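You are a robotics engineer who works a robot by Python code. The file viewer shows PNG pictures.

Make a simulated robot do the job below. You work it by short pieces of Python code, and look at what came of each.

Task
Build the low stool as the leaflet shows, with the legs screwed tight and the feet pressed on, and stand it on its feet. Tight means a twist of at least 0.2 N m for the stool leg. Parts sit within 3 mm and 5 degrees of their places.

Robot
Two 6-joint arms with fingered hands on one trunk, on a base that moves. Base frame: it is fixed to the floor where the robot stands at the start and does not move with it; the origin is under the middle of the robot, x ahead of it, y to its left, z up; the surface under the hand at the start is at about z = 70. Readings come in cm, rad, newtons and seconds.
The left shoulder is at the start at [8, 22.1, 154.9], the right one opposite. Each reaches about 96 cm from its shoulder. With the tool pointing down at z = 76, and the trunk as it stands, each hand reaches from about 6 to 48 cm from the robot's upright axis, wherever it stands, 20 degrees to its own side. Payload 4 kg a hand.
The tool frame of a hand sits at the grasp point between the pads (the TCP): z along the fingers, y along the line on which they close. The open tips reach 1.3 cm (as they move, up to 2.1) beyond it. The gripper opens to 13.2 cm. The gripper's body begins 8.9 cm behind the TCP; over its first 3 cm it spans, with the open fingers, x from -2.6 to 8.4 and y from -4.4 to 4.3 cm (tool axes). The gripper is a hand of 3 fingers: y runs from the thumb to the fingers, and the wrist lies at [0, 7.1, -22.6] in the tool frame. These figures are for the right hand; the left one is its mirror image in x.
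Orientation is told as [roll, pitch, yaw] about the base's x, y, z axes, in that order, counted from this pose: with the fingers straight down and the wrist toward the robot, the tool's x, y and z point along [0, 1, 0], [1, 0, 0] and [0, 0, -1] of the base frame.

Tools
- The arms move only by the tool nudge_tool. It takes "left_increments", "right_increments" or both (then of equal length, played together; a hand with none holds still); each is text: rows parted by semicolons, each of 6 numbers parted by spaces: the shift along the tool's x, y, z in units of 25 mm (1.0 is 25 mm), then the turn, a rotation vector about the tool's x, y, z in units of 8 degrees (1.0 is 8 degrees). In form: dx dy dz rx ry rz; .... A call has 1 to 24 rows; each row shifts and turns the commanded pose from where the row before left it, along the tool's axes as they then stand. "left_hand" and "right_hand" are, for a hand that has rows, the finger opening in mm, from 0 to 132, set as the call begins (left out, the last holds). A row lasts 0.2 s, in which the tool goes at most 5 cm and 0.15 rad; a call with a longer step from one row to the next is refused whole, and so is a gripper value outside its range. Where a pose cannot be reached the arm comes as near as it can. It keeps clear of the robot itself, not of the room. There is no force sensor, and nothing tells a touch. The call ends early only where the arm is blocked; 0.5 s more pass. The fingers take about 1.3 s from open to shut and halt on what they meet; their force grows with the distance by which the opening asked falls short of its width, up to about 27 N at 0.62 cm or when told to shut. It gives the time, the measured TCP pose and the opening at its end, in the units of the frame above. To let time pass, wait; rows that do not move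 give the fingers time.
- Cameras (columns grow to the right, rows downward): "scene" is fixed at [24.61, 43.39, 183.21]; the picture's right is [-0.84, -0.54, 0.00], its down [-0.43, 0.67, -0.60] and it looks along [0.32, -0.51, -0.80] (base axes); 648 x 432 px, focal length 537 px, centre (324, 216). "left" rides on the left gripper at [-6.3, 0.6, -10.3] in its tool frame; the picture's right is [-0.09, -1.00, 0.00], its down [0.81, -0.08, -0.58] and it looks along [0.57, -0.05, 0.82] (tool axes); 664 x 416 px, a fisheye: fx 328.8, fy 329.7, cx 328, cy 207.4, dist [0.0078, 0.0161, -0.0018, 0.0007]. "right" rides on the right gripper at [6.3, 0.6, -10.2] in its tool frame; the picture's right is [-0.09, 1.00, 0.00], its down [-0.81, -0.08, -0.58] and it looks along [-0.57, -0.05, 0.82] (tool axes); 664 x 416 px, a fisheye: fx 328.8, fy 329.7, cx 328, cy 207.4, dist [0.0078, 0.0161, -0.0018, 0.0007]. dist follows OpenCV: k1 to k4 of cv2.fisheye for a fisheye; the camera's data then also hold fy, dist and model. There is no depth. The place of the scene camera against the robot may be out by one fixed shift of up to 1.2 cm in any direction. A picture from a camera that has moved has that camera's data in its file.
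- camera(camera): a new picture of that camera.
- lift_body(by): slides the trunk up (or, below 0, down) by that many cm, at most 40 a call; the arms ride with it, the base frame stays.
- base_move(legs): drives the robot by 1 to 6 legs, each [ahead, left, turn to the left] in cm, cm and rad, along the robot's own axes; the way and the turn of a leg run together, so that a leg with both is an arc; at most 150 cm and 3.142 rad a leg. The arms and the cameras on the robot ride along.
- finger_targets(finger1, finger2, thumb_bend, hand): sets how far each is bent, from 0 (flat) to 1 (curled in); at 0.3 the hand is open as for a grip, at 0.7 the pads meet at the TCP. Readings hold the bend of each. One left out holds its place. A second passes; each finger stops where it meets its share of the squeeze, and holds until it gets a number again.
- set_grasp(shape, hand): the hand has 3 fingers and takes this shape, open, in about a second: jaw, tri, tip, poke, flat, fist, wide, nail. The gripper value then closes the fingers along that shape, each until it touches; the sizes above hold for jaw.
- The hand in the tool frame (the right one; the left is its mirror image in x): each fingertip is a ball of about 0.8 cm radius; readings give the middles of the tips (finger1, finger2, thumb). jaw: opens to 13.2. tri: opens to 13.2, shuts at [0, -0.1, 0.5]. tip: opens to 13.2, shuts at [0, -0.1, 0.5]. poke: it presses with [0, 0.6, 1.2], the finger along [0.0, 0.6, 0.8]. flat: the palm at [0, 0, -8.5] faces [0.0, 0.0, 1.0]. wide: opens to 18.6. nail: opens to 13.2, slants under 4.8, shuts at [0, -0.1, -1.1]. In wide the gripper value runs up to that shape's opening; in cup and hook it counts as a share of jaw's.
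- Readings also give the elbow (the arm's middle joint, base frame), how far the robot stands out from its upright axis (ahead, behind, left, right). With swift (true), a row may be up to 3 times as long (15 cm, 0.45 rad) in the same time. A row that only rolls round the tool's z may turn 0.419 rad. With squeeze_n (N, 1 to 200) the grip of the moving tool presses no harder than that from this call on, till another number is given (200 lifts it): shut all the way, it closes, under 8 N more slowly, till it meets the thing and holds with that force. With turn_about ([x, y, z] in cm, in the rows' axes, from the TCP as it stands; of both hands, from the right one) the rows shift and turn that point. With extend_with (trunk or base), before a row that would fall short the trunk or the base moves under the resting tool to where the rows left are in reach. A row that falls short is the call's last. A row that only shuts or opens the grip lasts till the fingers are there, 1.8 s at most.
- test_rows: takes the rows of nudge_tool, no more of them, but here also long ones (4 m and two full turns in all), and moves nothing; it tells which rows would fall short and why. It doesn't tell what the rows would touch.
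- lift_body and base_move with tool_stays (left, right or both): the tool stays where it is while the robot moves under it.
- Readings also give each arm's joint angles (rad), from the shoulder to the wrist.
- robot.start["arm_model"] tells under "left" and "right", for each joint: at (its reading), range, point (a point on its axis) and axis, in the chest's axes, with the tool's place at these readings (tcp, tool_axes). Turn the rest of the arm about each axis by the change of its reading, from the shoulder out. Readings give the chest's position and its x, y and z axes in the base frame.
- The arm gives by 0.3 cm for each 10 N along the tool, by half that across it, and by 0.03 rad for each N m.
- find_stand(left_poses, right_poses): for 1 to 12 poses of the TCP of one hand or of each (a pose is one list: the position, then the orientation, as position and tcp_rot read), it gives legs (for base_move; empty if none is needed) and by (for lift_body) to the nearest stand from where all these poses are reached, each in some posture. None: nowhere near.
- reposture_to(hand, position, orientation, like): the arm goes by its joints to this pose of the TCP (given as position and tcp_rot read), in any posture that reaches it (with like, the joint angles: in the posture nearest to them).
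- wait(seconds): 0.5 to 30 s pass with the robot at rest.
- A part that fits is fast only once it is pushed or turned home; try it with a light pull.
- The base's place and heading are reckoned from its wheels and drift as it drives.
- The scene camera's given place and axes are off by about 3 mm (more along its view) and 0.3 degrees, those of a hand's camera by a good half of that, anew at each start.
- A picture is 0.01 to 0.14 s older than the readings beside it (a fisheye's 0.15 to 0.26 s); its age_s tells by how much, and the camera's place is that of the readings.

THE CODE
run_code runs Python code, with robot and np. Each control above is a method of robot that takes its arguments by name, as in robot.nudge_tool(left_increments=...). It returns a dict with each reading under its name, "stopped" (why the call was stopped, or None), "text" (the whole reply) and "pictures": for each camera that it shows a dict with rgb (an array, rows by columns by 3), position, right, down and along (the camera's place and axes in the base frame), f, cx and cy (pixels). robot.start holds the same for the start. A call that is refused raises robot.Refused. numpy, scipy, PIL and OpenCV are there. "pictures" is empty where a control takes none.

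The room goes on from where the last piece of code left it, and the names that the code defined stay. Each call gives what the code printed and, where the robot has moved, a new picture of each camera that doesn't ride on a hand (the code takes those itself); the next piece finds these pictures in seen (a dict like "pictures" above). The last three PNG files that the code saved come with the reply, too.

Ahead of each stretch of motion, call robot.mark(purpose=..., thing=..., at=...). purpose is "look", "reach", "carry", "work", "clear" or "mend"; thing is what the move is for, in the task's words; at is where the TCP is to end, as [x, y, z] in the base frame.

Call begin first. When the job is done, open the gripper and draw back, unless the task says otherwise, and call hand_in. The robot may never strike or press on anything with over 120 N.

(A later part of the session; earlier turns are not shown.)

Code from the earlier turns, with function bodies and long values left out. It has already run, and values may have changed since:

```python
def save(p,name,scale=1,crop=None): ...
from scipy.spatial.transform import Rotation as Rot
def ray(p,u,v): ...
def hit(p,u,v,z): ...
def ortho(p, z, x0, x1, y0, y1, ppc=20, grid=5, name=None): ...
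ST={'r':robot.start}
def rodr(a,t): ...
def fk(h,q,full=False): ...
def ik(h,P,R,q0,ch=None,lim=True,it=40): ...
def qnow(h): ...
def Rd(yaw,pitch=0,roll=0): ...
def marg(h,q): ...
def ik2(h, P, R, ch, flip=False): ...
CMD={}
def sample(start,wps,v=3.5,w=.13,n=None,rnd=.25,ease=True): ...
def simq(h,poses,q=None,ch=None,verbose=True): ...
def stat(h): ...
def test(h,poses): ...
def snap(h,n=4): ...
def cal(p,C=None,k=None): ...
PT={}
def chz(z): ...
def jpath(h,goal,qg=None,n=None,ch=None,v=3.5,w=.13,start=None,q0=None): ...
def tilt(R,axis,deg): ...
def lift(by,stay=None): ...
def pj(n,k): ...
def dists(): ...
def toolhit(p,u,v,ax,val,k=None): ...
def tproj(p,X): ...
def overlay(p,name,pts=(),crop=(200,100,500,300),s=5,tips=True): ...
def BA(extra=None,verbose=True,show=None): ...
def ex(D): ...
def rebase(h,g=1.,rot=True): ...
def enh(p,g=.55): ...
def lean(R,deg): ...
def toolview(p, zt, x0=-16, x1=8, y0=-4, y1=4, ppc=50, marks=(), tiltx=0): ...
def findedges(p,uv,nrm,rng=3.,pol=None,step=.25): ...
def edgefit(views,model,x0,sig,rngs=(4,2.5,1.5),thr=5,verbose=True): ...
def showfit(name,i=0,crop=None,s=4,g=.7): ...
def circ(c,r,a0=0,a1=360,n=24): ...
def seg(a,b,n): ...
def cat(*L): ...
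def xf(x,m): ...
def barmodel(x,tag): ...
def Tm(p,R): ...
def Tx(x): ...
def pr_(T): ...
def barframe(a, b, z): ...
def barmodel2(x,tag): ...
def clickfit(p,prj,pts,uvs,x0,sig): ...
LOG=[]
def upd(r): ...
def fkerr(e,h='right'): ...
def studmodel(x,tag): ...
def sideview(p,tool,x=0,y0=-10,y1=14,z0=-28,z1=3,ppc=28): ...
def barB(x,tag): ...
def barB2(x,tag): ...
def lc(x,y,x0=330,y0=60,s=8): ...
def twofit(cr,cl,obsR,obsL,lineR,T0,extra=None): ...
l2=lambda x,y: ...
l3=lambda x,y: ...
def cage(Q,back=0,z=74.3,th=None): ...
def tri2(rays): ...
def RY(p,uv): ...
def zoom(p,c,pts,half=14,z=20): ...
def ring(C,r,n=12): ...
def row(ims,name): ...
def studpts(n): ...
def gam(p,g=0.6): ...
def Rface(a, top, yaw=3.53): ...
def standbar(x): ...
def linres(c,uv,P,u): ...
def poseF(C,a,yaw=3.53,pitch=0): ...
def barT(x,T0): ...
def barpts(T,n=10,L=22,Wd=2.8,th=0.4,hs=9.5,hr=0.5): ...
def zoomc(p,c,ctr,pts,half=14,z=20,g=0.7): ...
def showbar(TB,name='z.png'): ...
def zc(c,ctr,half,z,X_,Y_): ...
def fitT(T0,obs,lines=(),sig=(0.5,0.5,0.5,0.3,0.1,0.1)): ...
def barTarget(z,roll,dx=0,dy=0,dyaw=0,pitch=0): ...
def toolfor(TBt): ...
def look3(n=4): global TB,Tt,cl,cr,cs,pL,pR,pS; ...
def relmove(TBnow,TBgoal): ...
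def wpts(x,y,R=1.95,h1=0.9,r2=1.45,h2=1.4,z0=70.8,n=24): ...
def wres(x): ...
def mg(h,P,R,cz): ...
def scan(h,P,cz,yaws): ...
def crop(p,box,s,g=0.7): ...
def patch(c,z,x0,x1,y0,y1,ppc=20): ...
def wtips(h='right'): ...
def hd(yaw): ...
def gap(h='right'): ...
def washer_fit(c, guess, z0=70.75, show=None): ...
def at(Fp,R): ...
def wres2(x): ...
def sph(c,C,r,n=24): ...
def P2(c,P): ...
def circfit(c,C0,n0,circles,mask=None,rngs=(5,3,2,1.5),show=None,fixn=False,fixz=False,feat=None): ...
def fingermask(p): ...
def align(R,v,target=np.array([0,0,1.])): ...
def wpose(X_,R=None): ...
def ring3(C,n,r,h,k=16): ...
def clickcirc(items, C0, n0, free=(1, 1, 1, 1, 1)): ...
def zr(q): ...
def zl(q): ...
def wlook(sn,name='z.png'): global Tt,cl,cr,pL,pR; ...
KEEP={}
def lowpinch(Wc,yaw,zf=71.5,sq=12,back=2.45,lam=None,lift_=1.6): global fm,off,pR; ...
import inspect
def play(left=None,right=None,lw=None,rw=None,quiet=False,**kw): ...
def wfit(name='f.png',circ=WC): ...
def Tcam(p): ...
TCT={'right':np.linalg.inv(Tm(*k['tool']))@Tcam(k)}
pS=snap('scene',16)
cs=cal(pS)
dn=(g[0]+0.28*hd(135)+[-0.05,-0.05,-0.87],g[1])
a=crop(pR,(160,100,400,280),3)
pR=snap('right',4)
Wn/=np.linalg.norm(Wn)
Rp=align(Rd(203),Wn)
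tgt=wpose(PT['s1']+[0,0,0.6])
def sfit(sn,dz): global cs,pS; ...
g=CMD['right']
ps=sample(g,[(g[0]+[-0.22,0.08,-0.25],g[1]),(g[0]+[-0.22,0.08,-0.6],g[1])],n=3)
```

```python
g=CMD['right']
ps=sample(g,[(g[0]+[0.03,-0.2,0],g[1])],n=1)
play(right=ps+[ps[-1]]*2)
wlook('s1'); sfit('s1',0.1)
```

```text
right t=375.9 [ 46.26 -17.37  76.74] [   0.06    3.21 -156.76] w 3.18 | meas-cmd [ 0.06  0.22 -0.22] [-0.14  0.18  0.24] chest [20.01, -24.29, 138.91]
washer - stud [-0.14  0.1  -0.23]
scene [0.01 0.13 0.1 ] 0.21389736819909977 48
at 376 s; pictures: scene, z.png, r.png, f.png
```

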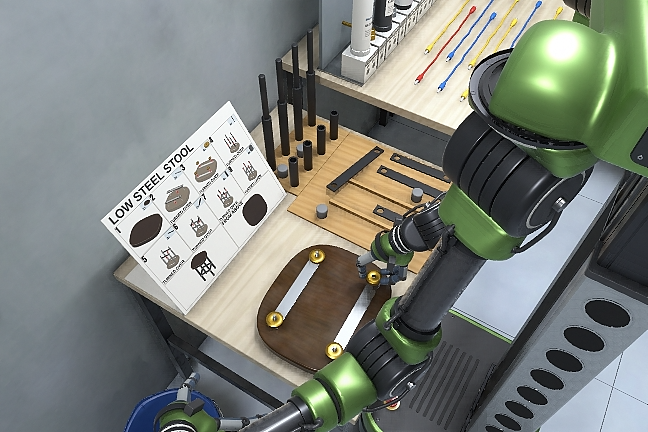

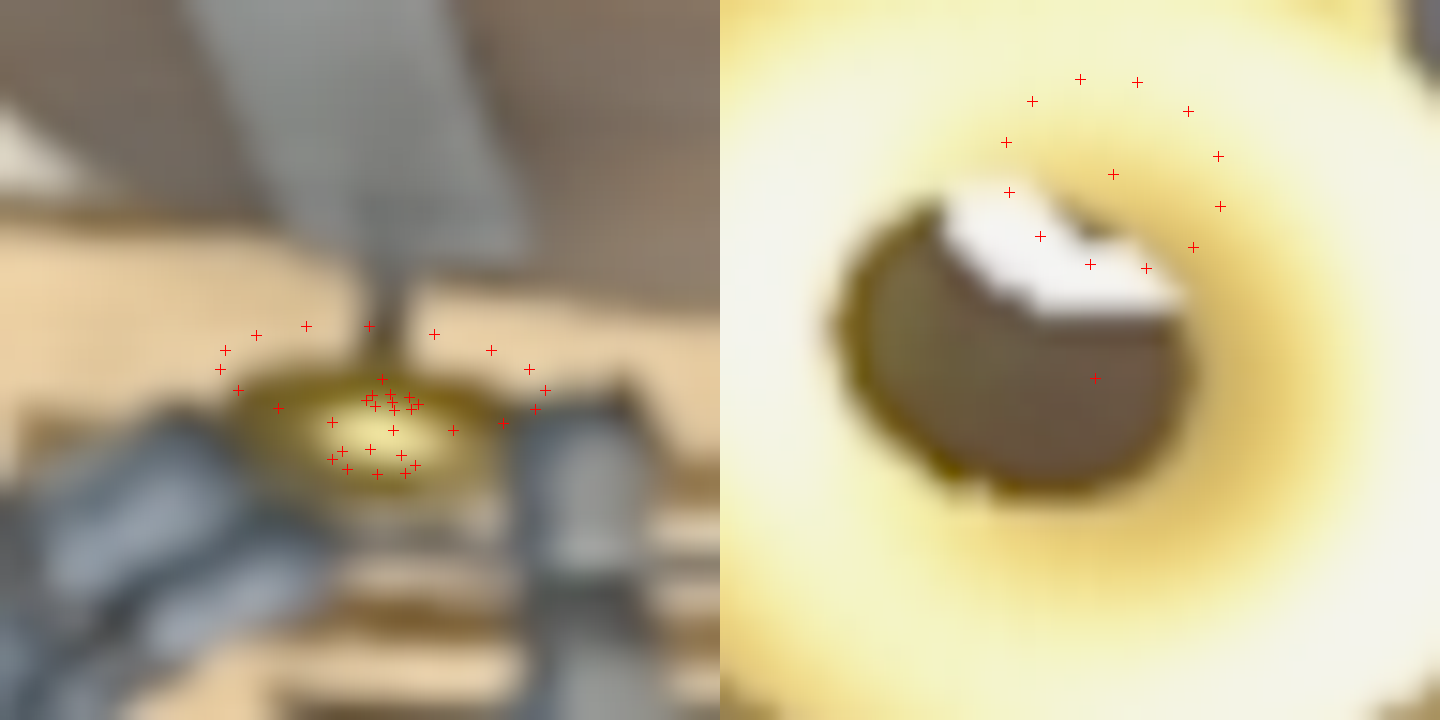

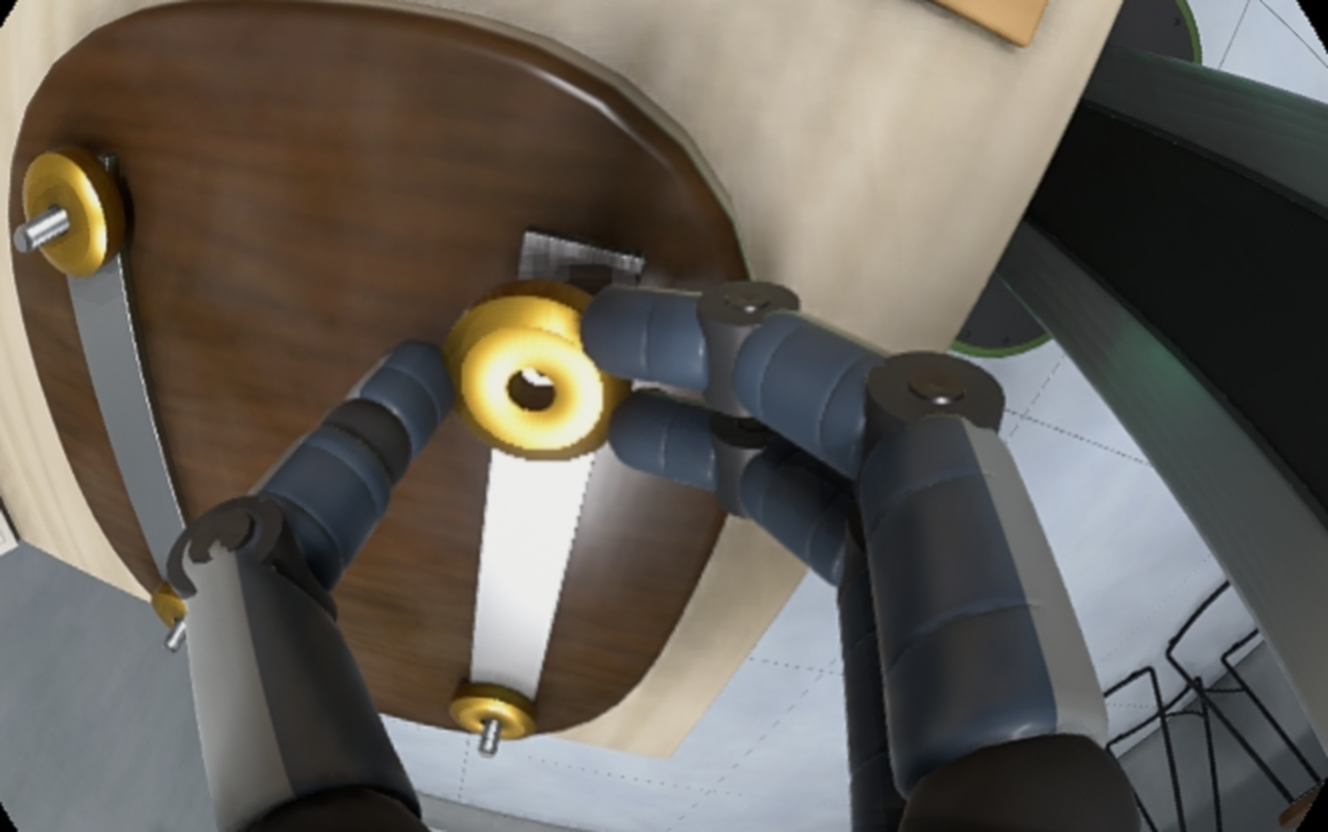

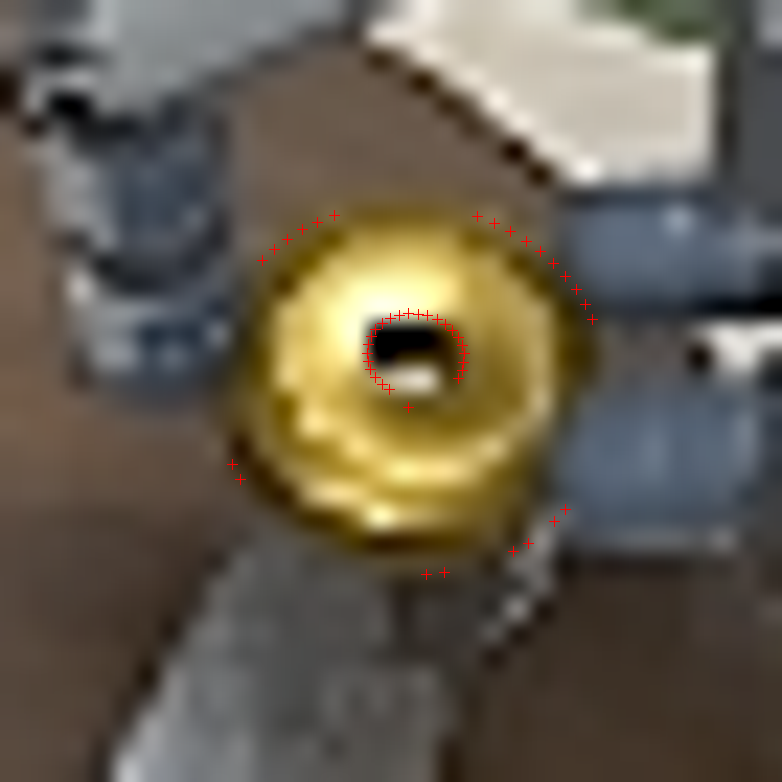

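```python
g=CMD['right']
ps=sample(g,[(g[0]+[0.05,-0.08,-0.1],g[1])],n=1); ps+=sample(ps[-1],[(g[0]+[0.05,-0.08,-0.95],g[1])],v=0.3)
play(right=ps+[ps[-1]]*2)
wlook('s1'); print(gap())
```

```text
right t=377.6 [ 46.27 -17.64  76.  ] [   0.06    3.21 -156.65] w 3.09 | meas-cmd [ 0.02  0.03 -0.01] [-0.14  0.18  0.35] chest [20.04, -24.3, 138.91]
washer - stud [-0.13 -0.16 -0.97]
4.489523916853546
at 378 s; pictures: scene, z.png, r.png
```

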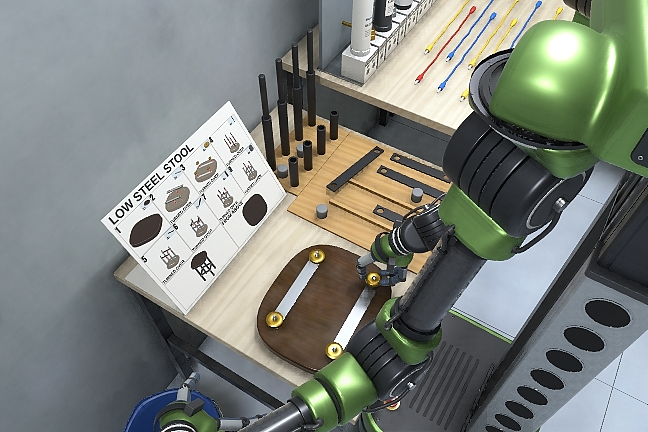

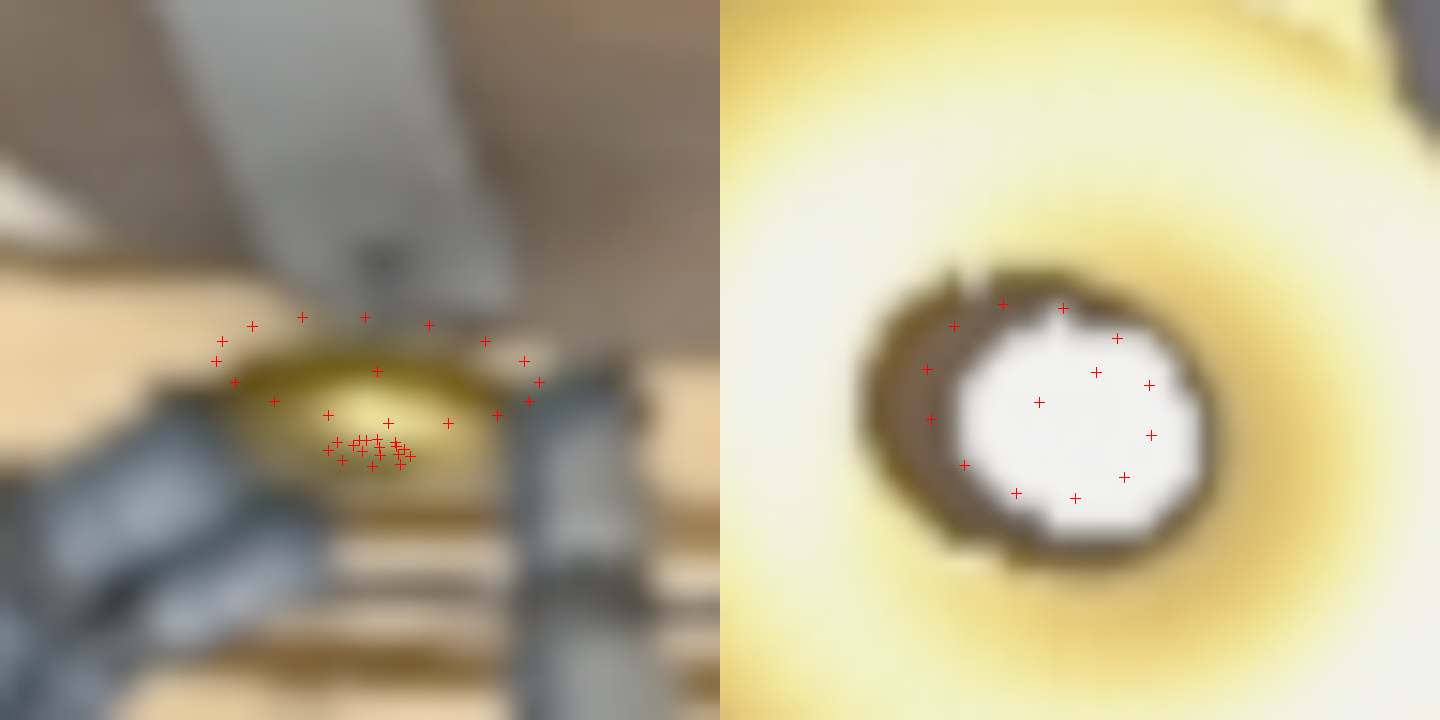

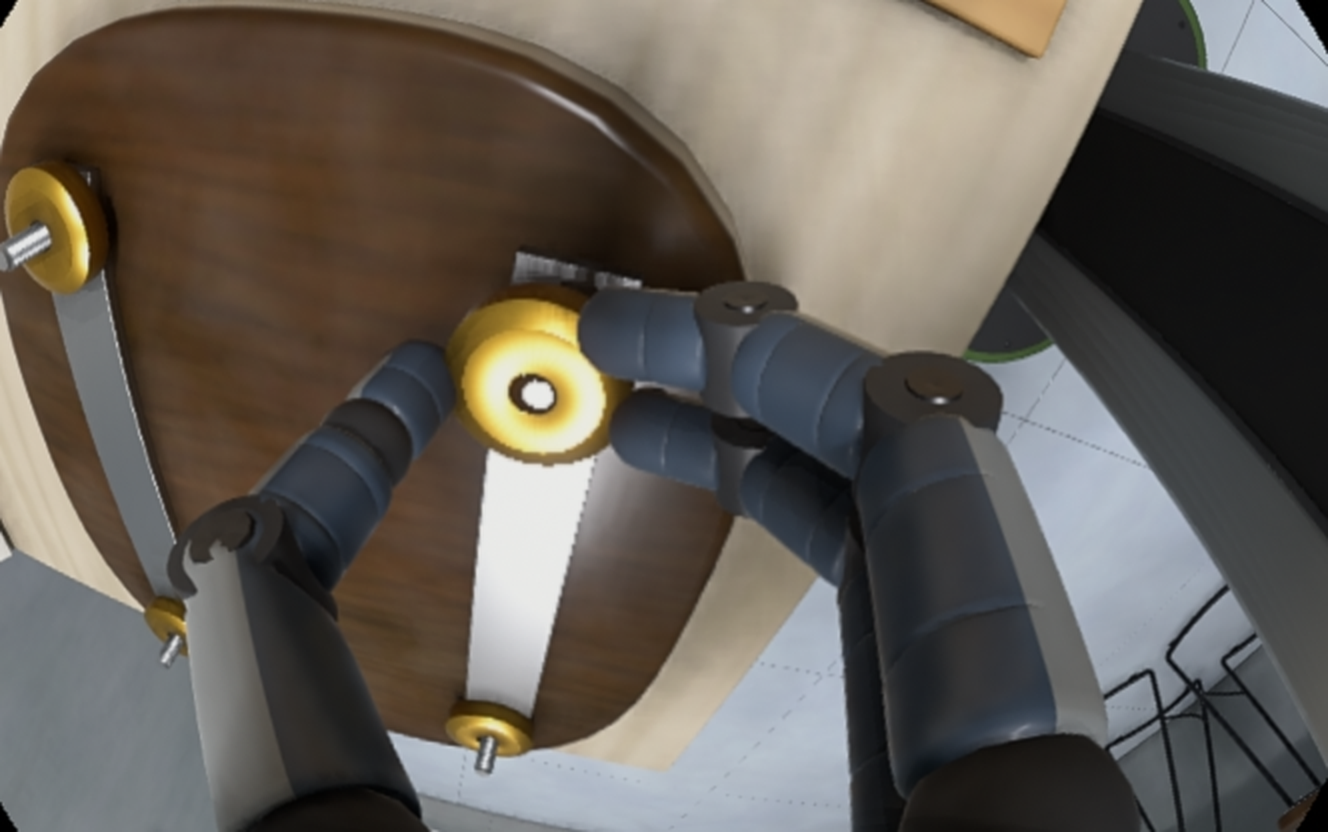

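```python
g=CMD['right']
ps=sample(g,[(g[0]+[-0.03,0,-1.25],g[1])],v=0.45)
play(right=ps+[ps[-1]])
robot.mark(purpose='clear',thing='washer',at=[46,-18,80])
upd(robot.finger_targets(finger1=0.765,finger2=0.765,thumb_bend=0.37,hand='right'))
pR=snap('right',3); save(pR,'r.png',2); stat('right'); print(ST['r']['right_fingertips'])
pS=snap('scene',16); cs=cal(pS)
crop(gam(pS,0.7),(245,20,355,205),6).save('z.png')
pL=snap('left',8); save(pL,'l.png',2)
```

```text
right t=379.0 [ 46.29 -17.63  74.81] [   0.06    3.38 -156.7 ] w 3.05 | meas-cmd [0.07 0.04 0.05] [-0.07  0.03  0.29] chest [20.07, -24.35, 138.91]
right t=379.9 [ 46.3  -17.61  74.56] [   0.11    3.38 -156.7 ] w 4.74 | meas-cmd [ 0.08  0.06 -0.2 ] [-0.13  0.    0.29] chest [20.06, -24.32, 138.91]
[[1.16, -0.25, -0.23], [-1.24, -0.2, -0.16], [0.03, -6.28, 0.46]]
at 380 s; pictures: scene, r.png, z.png, l.png
```

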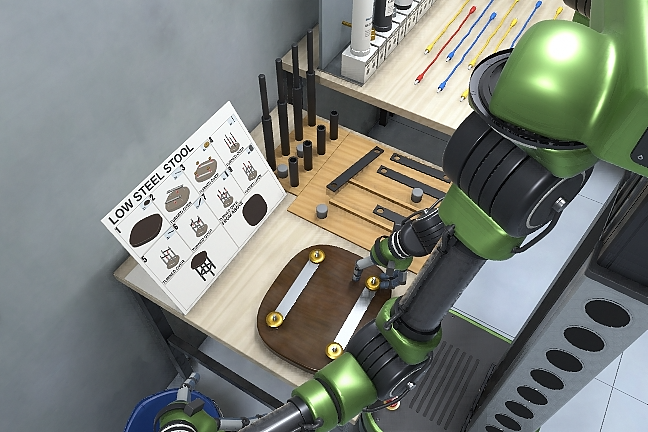

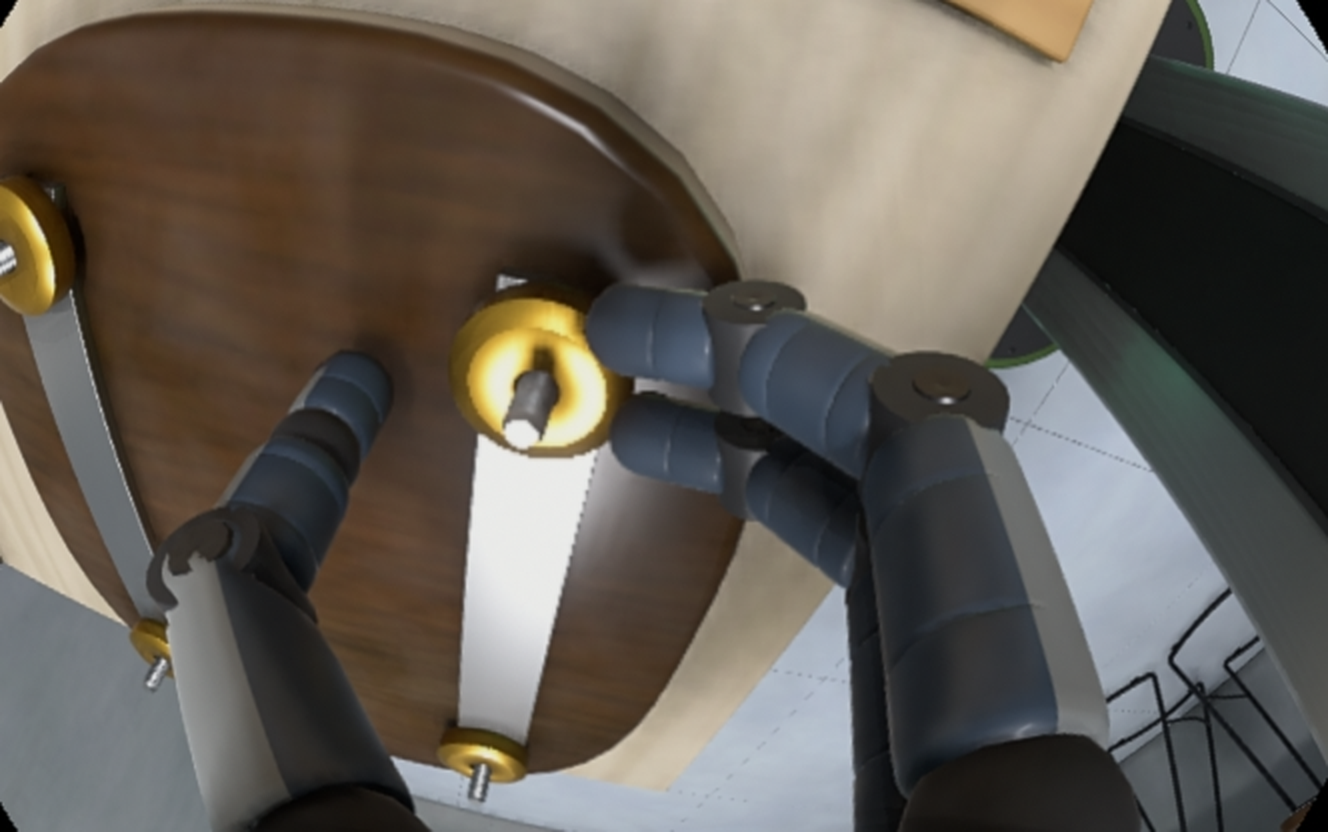

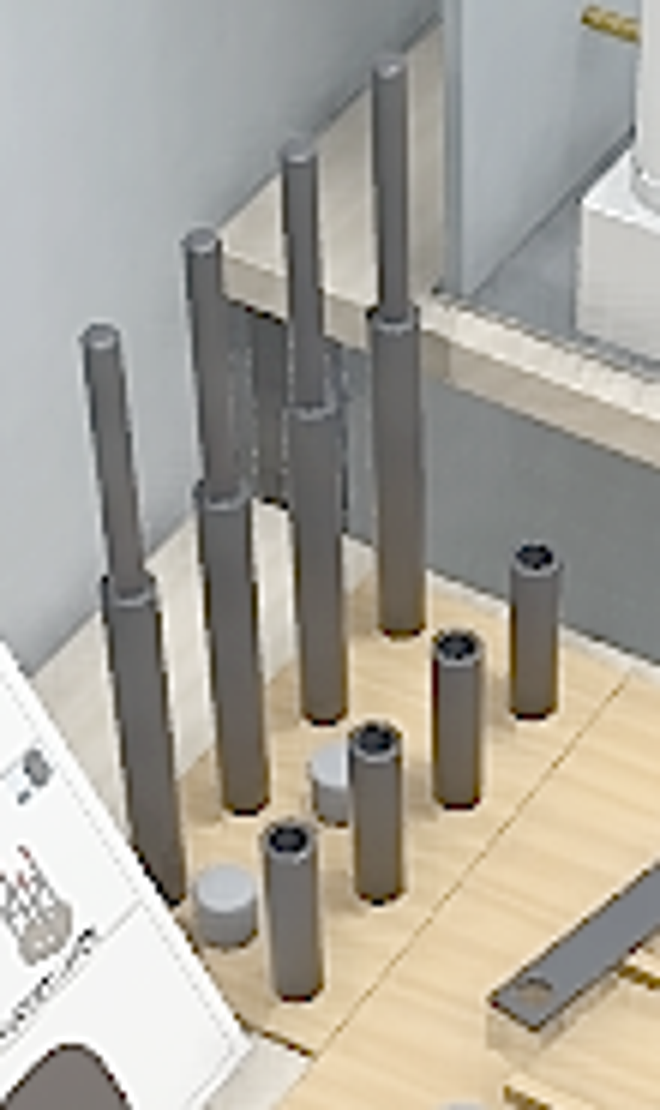

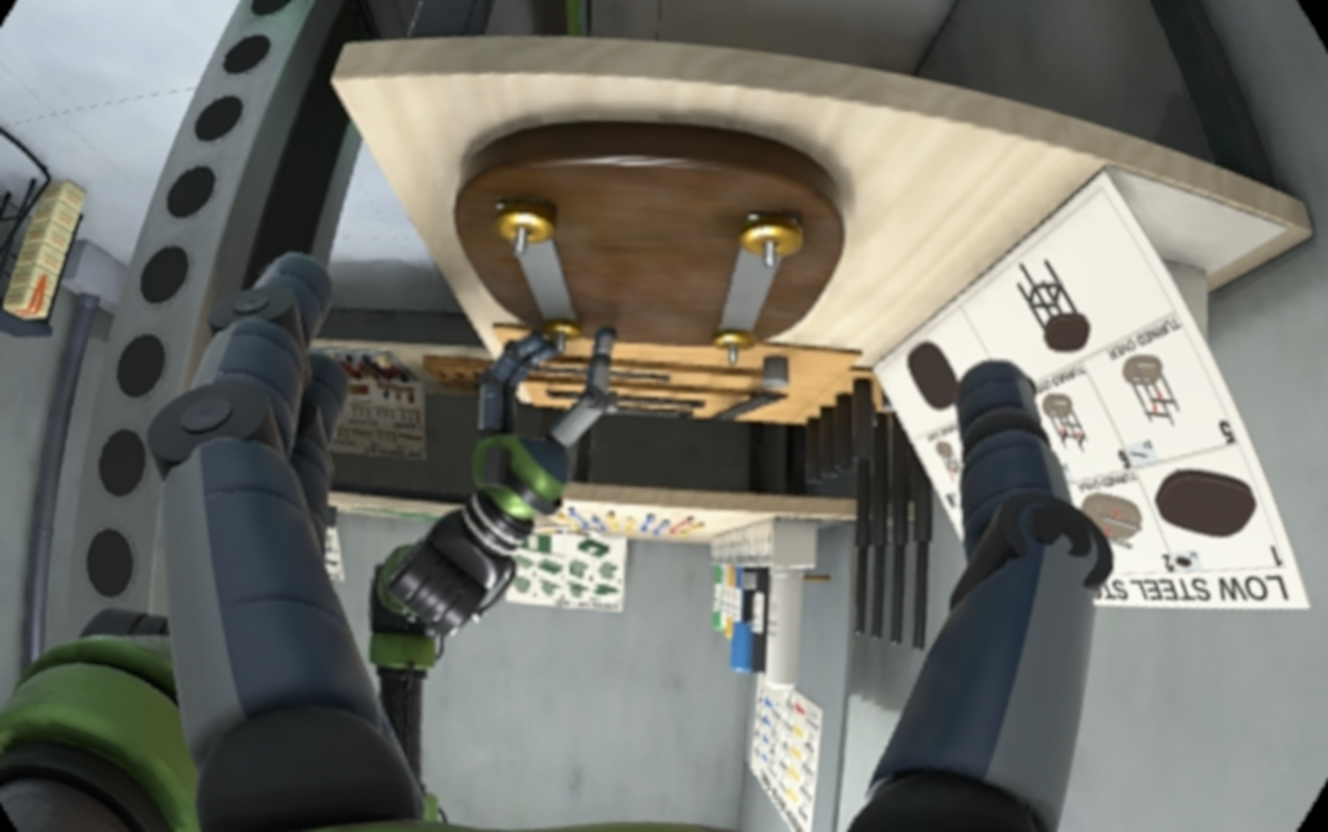

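```python
cl=cal(pL,k='L3')
tops=[(101,337),(203,241),(300,151),(389,66)]; sh=[(130,585),(222,492),(313,404),(395,315)]; bs=[None,(245,800),(325,711),(402,624)]
lt=[(919,648),(896,642),(877,638),(860,635)]
px=lambda t:(245+t[0]/6-.5,20+t[1]/6-.5)
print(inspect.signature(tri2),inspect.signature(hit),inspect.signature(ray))
for i in range(4):
    try: print('top',tri2([cs,cl],[px(tops[i]),(lt[i][0]/2-.5,lt[i][1]/2-1)]))
    except Exception as e: print(e)
    if bs[i]: print('base',hit(cs,px(bs[i]),70.75))
def yawrange(h,P,cz,step=10,R0=None):
    o=''
    for y in range(-180,181,step):
        R=Rd(y) if R0 is None else Rd(y)@R0
        q,e=ik2(h,P,R,chz(cz)); m=marg(h,q)
        o+=('|' if y%90==0 else '')+('x' if e>.1 else '#' if m.min()>.02 else str(int(np.argmin(m))))
    return o
for sn in ('s1','s2','s3','s4'):
    for z in (100,104):
        for cz in (150,158.5):
            print(sn,z,cz,yawrange('right',np.r_[PT[sn][:2],z],cz))
```

```text
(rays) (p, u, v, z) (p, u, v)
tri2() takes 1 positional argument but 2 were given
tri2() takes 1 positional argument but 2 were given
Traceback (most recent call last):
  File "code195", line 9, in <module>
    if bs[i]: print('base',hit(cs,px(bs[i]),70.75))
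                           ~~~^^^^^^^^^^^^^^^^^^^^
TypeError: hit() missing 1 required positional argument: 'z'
at 380 s; pictures: none, as the robot has not moved
```

```python
for i in range(4):
    print('top',tri2([(np.array(cs['position']),ray(cs,*px(tops[i]))),(np.array(cl['position']),ray(cl,lt[i][0]/2-.5,lt[i][1]/2-1))]))
    if bs[i]: print('base',hit(cs,*px(bs[i]),70.75))
def yawrange(h,P,cz,step=10,R0=None):
    o=''
    for y in range(-180,181,step):
        R=Rd(y) if R0 is None else Rd(y)@R0
        q,e=ik2(h,P,R,chz(cz)); m=marg(h,q)
        o+=('|' if y%90==0 else '')+('x' if e>.1 else '#' if m.min()>.02 else str(int(np.argmin(m))))
    return o
for sn in ('s1','s2','s3','s4'):
    for z in (100,104):
        for cz in (150,158.5):
            print(sn,z,cz,yawrange('right',np.r_[PT[sn][:2],z],cz))
```

```text
top (array([ 90.81, -35.14, 102.68]), [0.15485366521552368, 0.1548536652155685])
top (array([ 90.92, -42.15, 102.69]), [0.1706190608686599, 0.1706190608686336])
base [ 91.12 -41.99  70.75]
top (array([ 90.98, -48.97, 102.83]), [0.08451129796336708, 0.08451129796337573])
base [ 91.25 -49.01  70.75]
top (array([ 90.98, -55.58, 103.06]), [0.0722427171931531, 0.07224271719318152])
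base [ 91.44 -56.18  70.75]
s1 100 150 |#####55##|######444|444444444|444444###|#
s1 100 158.5 |#####55##|########4|444444444|4444#####|#
s1 104 150 |#####55##|#####4444|444444444|4444444##|#
s1 104 158.5 |#####55##|#######44|444444444|44444####|#
s2 100 150 |####5####|#####4444|444444444|4444#####|#
s2 100 158.5 |####5####|#######44|444444444|44#######|#
s2 104 150 |####5####|#####4444|444444444|44444####|#
s2 104 158.5 |####5####|######444|444444444|444######|#
s3 100 150 |#######5#|#########|444444444|444444###|#
s3 100 158.5 |#######5#|#########|###444444|444######|#
s3 104 150 |######55#|########4|444444444|4444444##|#
s3 104 158.5 |#######5#|#########|#44444444|44444####|#
s4 100 150 |#####55##|#########|###xxxxxx|#########|#
s4 100 158.5 |#####55##|#######xx|xxxxxxxxx|xxxxx####|#
s4 104 150 |#####55##|########4|444444444|4444#####|#
s4 104 158.5 |#####55##|#########|xxxxxxxxx|xxx######|#
at 380 s; pictures: none, as the robot has not moved
```

```python
LEG=[np.array([90.95,-35.05,102.75]),np.array([91.05,-42.05,102.75]),np.array([91.15,-49.05,102.75]),np.array([91.25,-56.05,102.75])]
print('panel foot',hit(cs,322,69,84.9),'table2 corner',hit(cs,281,57,84.9),'rack',hit(cs,342,72,84.9),hit(cs,360,83,84.9))
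print([ (l['clock'],l['right_shape']) for i,l in enumerate(LOG) if i and l['right_shape']!=LOG[i-1]['right_shape']][-8:])
for i in range(4): print(i,yawrange('right',LEG[i]-[0,0,6],158.5),yawrange('right',LEG[i]+[0,0,6],158.5))
def lookR(h,campos,target,roll):
    # tool pose whose camera sits at campos and looks at target; roll 0: picture upside down (camera under... as now)
    a=np.array(target,float)-campos; a/=np.linalg.norm(a); rt=np.cross(a,[0,0,1.]); rt/=np.linalg.norm(rt); dn=np.cross(a,rt)
    M=np.c_[-rt,-dn,a]@Rot.from_euler('z',roll,degrees=True).as_matrix()
    T=Tm(np.array(campos,float),M)@np.linalg.inv(TCT[h]); return T[:3,3],T[:3,:3]
TCT['left']=np.linalg.inv(Tm(*pL['tool']))@Tcam(pL); print(TCT['left'],pL['position'],pL['along'])
ch=chz(158.5); q0=qnow('left')
for cp in ([54,36,100],[48,36,100],[42,34,100],[36,32,100],[42,34,106],[48,38,106],[60,34,104]):
    for roll in (0,-25,25):
        P,R=lookR('left',np.array(cp,float),[55,-6,88],roll); q,e=ik('left',P,R,q0,ch,lim=False)
        _,_,pts,_=fk('left',q,True); el=ch[0]+ch[1]@pts[2]
        print(cp,roll,'tcp',P,'e %.2f m %.2f j%d'%(e,marg('left',q).min(),marg('left',q).argmin()),'elbow',el)
```

```text
panel foot [ 92.82 -64.24  84.9 ] table2 corner [105.99 -62.44  84.9 ] rack [ 87.26 -66.18  84.9 ] [ 80.46 -64.75  84.9 ]
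[(129.6, 'jaw'), (198.5, 'fingers'), (206.5, 'jaw'), (213.3, 'nail'), (223.8, 'flat'), (225.3, 'fingers'), (244.6, 'nail'), (248.5, 'fingers')]
0 |#5#####xx|xxxxxxxxx|xxxxxxxxx|xxxxx####|# |#5#######|###xxxxxx|xxxxxxxxx|#########|#
1 |5######xx|xxxxxxxxx|xxxxxxxxx|xxxx#####|5 |55#######|###xxxxxx|xxxxxxx##|#########|5
2 |5#####xxx|xxxxxxxxx|xxxxxxxxx|xxx######|5 |5########|###xxxxxx|xxxxxxx##|#########|5
3 |#####xxxx|xxxxxxxxx|xxxxxxxxx|xxx#####5|# |#########|#xxxxxxxx|xxxxxxx##|########5|#
[[ -0.09   0.81   0.57  -6.34]
 [ -1.    -0.08  -0.05   0.62]
 [  0.    -0.58   0.82 -10.23]
 [  0.     0.     0.     1.  ]] [53.93 37.56 93.28] [ 0.05 -0.97 -0.22]
[54, 36, 100] 0 tcp [54.31 24.63 96.03] e 0.00 m 0.35 j4 elbow [ 32.96   9.2  122.91]
[54, 36, 100] -25 tcp [54.02 24.61 96.08] e 0.00 m 0.39 j4 elbow [ 35.23  10.29 123.7 ]
[54, 36, 100] 25 tcp [54.6  24.61 96.11] e 0.00 m 0.22 j4 elbow [ 32.11  10.48 123.22]
[48, 36, 100] 0 tcp [49.91 24.77 96.07] e 0.00 m 0.34 j4 elbow [ 30.41   6.41 121.86]
[48, 36, 100] -25 tcp [49.62 24.71 96.12] e 0.00 m 0.37 j4 elbow [ 32.27   7.97 122.45]
[48, 36, 100] 25 tcp [50.2  24.79 96.15] e 0.00 m 0.21 j4 elbow [ 29.62   7.22 122.01]
[42, 34, 100] 0 tcp [45.56 23.19 96.03] e 0.00 m 0.34 j4 elbow [ 28.42   1.97 121.01]
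[42, 34, 100] -25 tcp [45.28 23.09 96.08] e 0.00 m 0.36 j4 elbow [ 29.62   3.95 121.33]
[42, 34, 100] 25 tcp [45.84 23.26 96.11] e 0.00 m 0.21 j4 elbow [ 27.96   2.42 121.06]
[36, 32, 100] 0 tcp [41.13 21.83 96.06] e 0.00 m 0.31 j0 elbow [ 27.7   -1.73 120.79]
[36, 32, 100] -25 tcp [40.87 21.69 96.11] e 0.00 m 0.35 j4 elbow [ 28.1    0.42 120.87]
[36, 32, 100] 25 tcp [41.4  21.94 96.14] e 0.00 m 0.18 j0 elbow [ 27.59  -1.3  120.8 ]
[42, 34, 106] 0 tcp [ 45.37  23.75 100.63] e 0.00 m 0.31 j4 elbow [ 28.05  -0.36 120.83]
[42, 34, 106] -25 tcp [ 45.1   23.64 100.67] e 0.00 m 0.30 j4 elbow [ 29.09   1.88 121.03]
[42, 34, 106] 25 tcp [ 45.66  23.81 100.71] e 0.01 m 0.20 j4 elbow [ 27.82  -0.41 120.82]
[48, 38, 106] 0 tcp [ 49.75  27.25 100.85] e 0.00 m 0.28 j4 elbow [ 30.31   6.05 121.77]
[48, 38, 106] -25 tcp [ 49.46  27.18 100.9 ] e 0.00 m 0.29 j4 elbow [ 32.15   7.65 122.35]
[48, 38, 106] 25 tcp [ 50.04  27.26 100.93] e 0.00 m 0.18 j4 elbow [ 29.45   6.41 121.8 ]
[60, 34, 104] 0 tcp [58.69 23.15 98.92] e 0.00 m 0.33 j4 elbow [ 34.62   8.43 122.97]
[60, 34, 104] -25 tcp [58.39 23.17 98.96] e 0.00 m 0.36 j4 elbow [ 37.02   9.15 123.75]
[60, 34, 104] 25 tcp [58.97 23.09 98.99] e 0.01 m 0.21 j4 elbow [ 33.81   9.56 123.17]
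at 380 s; pictures: none, as the robot has not moved
```

```python
g=CMD['right']
p1=(g[0]+0.4*hd(203)+[0,0,0.3],g[1]); p2=(g[0]+0.6*hd(203)+[2,-1,7.5],Rd(198))
ps=sample(g,[p1],n=1)+sample(p1,[(p1[0]+[0,0,3],g[1]),p2],v=3)
play(right=ps)
robot.mark(purpose='reach',thing='stool leg',at=[91,-35,97])
upd(robot.set_grasp(shape='jaw',hand='right'))
lift(19.4)
print(ST['r']['trunk travel left (down, up)'])
LP=lookR('left',np.array([36.,33,100]),[55,-6,86],0)
psl=sample(CMD['left'],[LP],v=2.5,w=0.08); simq('left',psl); test('left',psl)
yw=165; hov=(LEG[0]-0.3*hd(yw)+[0,0,2.5],Rd(yw))
ps=sample(CMD['right'],[(np.array([78,-31,107.5]),Rd(170)),hov],v=3.5); simq('right',ps); test('right',ps); print(len(ps),len(psl))
```

```text
right t=381.4 [ 47.75 -18.9   82.22] [  -0.06    0.06 -161.92] w 4.75 | meas-cmd [ 0.08  0.   -0.04] [ 0.07 -0.04  0.08] chest [20.07, -24.31, 138.91]
left t=385.2 [ 54.56  25.96 109.18] [ 42.06   0.17 179.91] w 13.18 | meas-cmd [-0.44 -0.04 -0.22] [-0.06 -0.17 -0.09] chest [20.03, -24.28, 158.08]
right t=385.2 [ 47.74 -18.91 101.53] [  -0.06    0.06 -161.92] w 13.19 | meas-cmd [ 0.07 -0.01 -0.13] [ 0.07 -0.04  0.08] chest [20.03, -24.28, 158.08]
[-83.6, 0.4]
left 10 rows; err 0.01 margin (0.139, 'row', 0, 'joint', 4) max dq 0.06 q [ 1.55 -0.08  1.55  0.94 -1.67  2.2 ]
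every row is in reach
left fingertips at the last pose, as now bent (base frame): [[33.6, 20.8, 93.9], [34.2, 19.0, 95.3], [47.7, 25.5, 95.6]]
right 15 rows; err 0.00 margin (0.381, 'row', 8, 'joint', 5) max dq 0.17 q [-0.23  0.59  1.06 -0.35 -1.04 -2.57]
every row is in reach
right fingertips at the last pose, as now bent (base frame): [[83.9, -34.4, 104.8], [84.5, -32.1, 104.8], [98.6, -37.0, 104.9]]
15 10
at 385 s; pictures: scene
```

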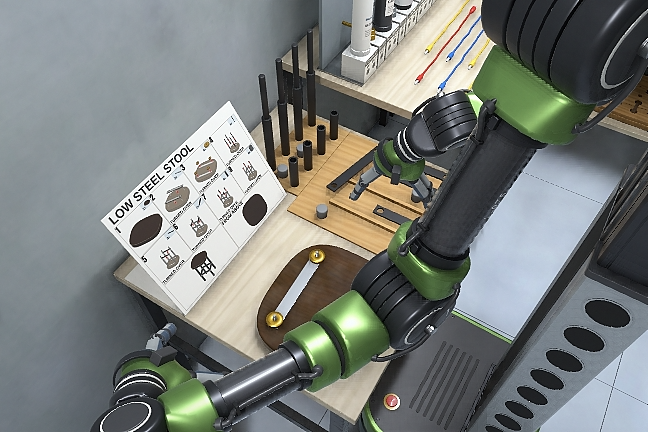

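```python
hov=(LEG[0]-0.3*hd(yw)+[0,0,2.8],Rd(yw))
ps=sample(CMD['right'],[(np.array([76,-30,107.5]),Rd(170)),hov],v=3.5)
play(left=psl,right=ps+[ps[-1]]*2,rw=44,squeeze_n=15)
pR=snap('right',6); cr=cal(pR); save(pR,'r.png',2); pL=snap('left',6); cl=cal(pL); save(pL,'l.png',2)
print(ST['r']['right_fingertips'])
ortho(cr,102.75,85,97,-45,-30,ppc=50,grid=1,name='o.png');
```

```text
left t=388.8 [40.51 22.92 95.56] [  37.07    3.44 -158.08] w 13.18 | meas-cmd [-0.45  0.   -0.09] [-0.2  -0.22  0.15] chest [20.15, -24.43, 158.05]
right t=388.8 [ 91.54 -35.04 105.7 ] [ -0.17  -0.29 165.18] w 4.47 | meas-cmd [0.3  0.09 0.15] [0.24 0.23 0.18] chest [20.15, -24.43, 158.05]
[[1.18, 3.02, 0.56], [-1.26, 3.01, 0.48], [-0.01, -3.06, 0.37]]
at 389 s; pictures: scene, r.png, l.png, o.png
```

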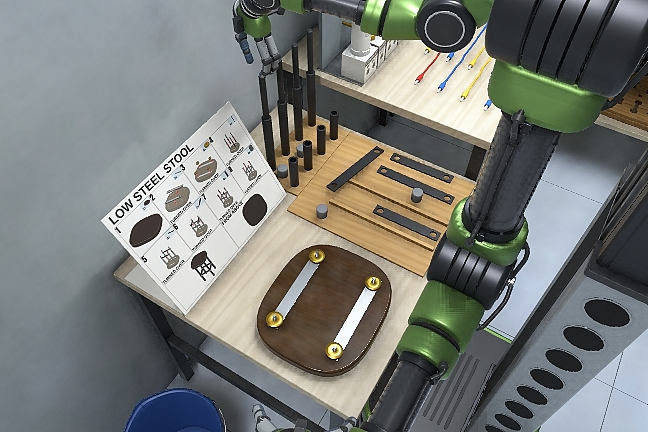

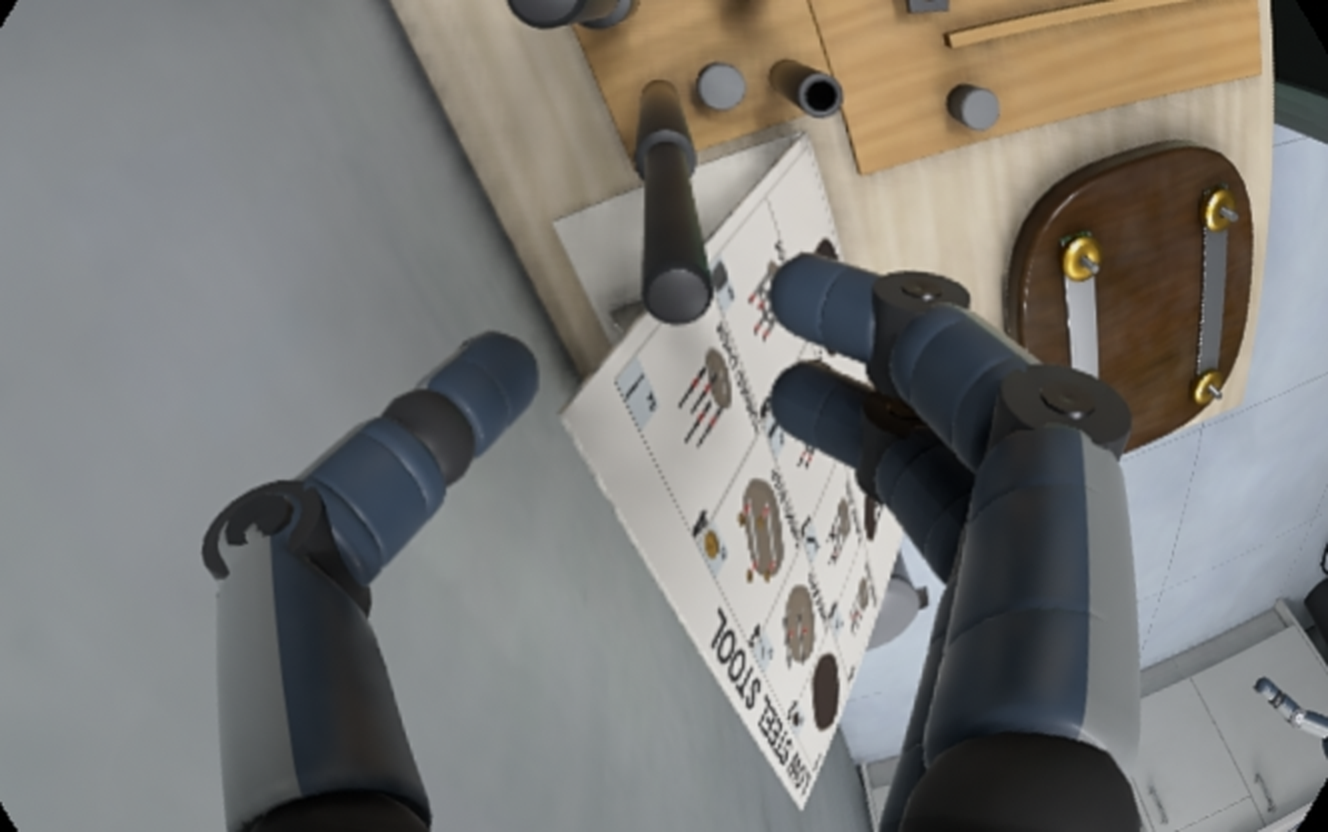

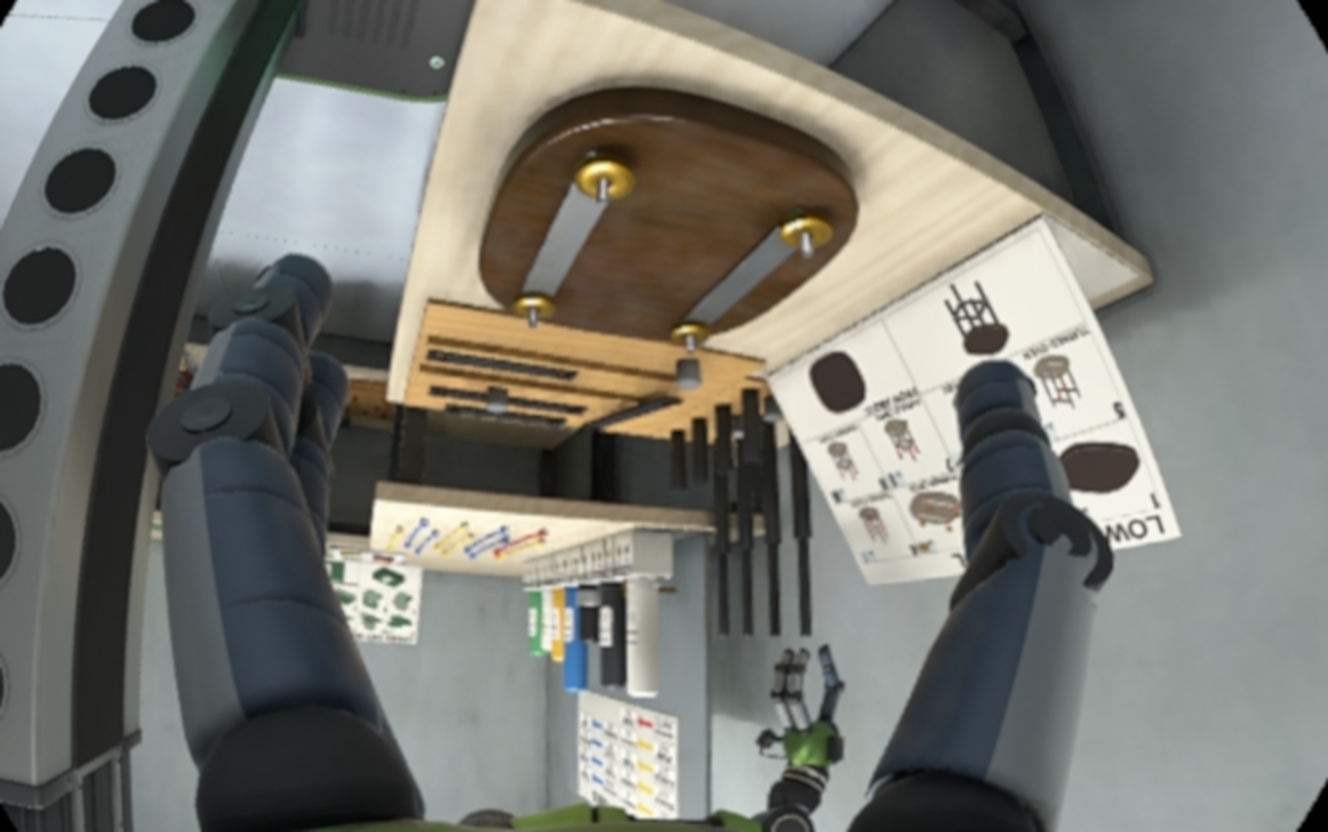

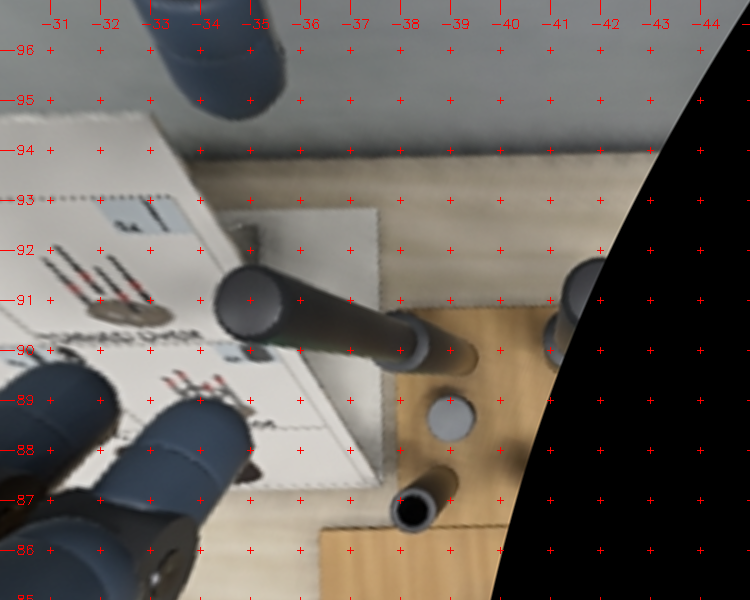

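```python
KEEP['leg1hover']=pR; KEEP['L4']=pL; KEEP['S_legs']=snap('scene',16)
g=CMD['right']; tgt=(np.r_[LEG[0][:2]-0.3*hd(yw)[:2]-[0.15,0.0],96.9],g[1])
ps=sample(g,[(np.r_[tgt[0][:2],103.5],g[1]),tgt],v=2.5)
play(right=ps+[ps[-1]])
pR=snap('right',2); a=crop(pR,(220,20,440,260),3)
play(right=[CMD['right']],rw=0,squeeze_n=15)
print(ST['r']['right_fingertips'],gap())
pR=snap('right',4); row([a,crop(pR,(220,20,440,260),3)],'z.png')
```

```text
right t=391.0 [ 91.16 -35.09  96.71] [ -0.17  -0.17 165.18] w 4.47 | meas-cmd [ 0.07  0.04 -0.19] [0.21 0.12 0.18] chest [20.29, -24.18, 158.28]
right t=393.7 [ 91.14 -35.12  96.67] [ -0.06  -0.29 165.18] w 0.76 | meas-cmd [ 0.05  0.01 -0.23] [0.13 0.26 0.18] chest [20.31, -24.19, 158.27]
[[1.17, 1.45, 0.52], [-1.19, 1.2, 0.46], [0.05, -0.74, 0.37]] 2.06848374419525
at 394 s; pictures: scene, z.png
```

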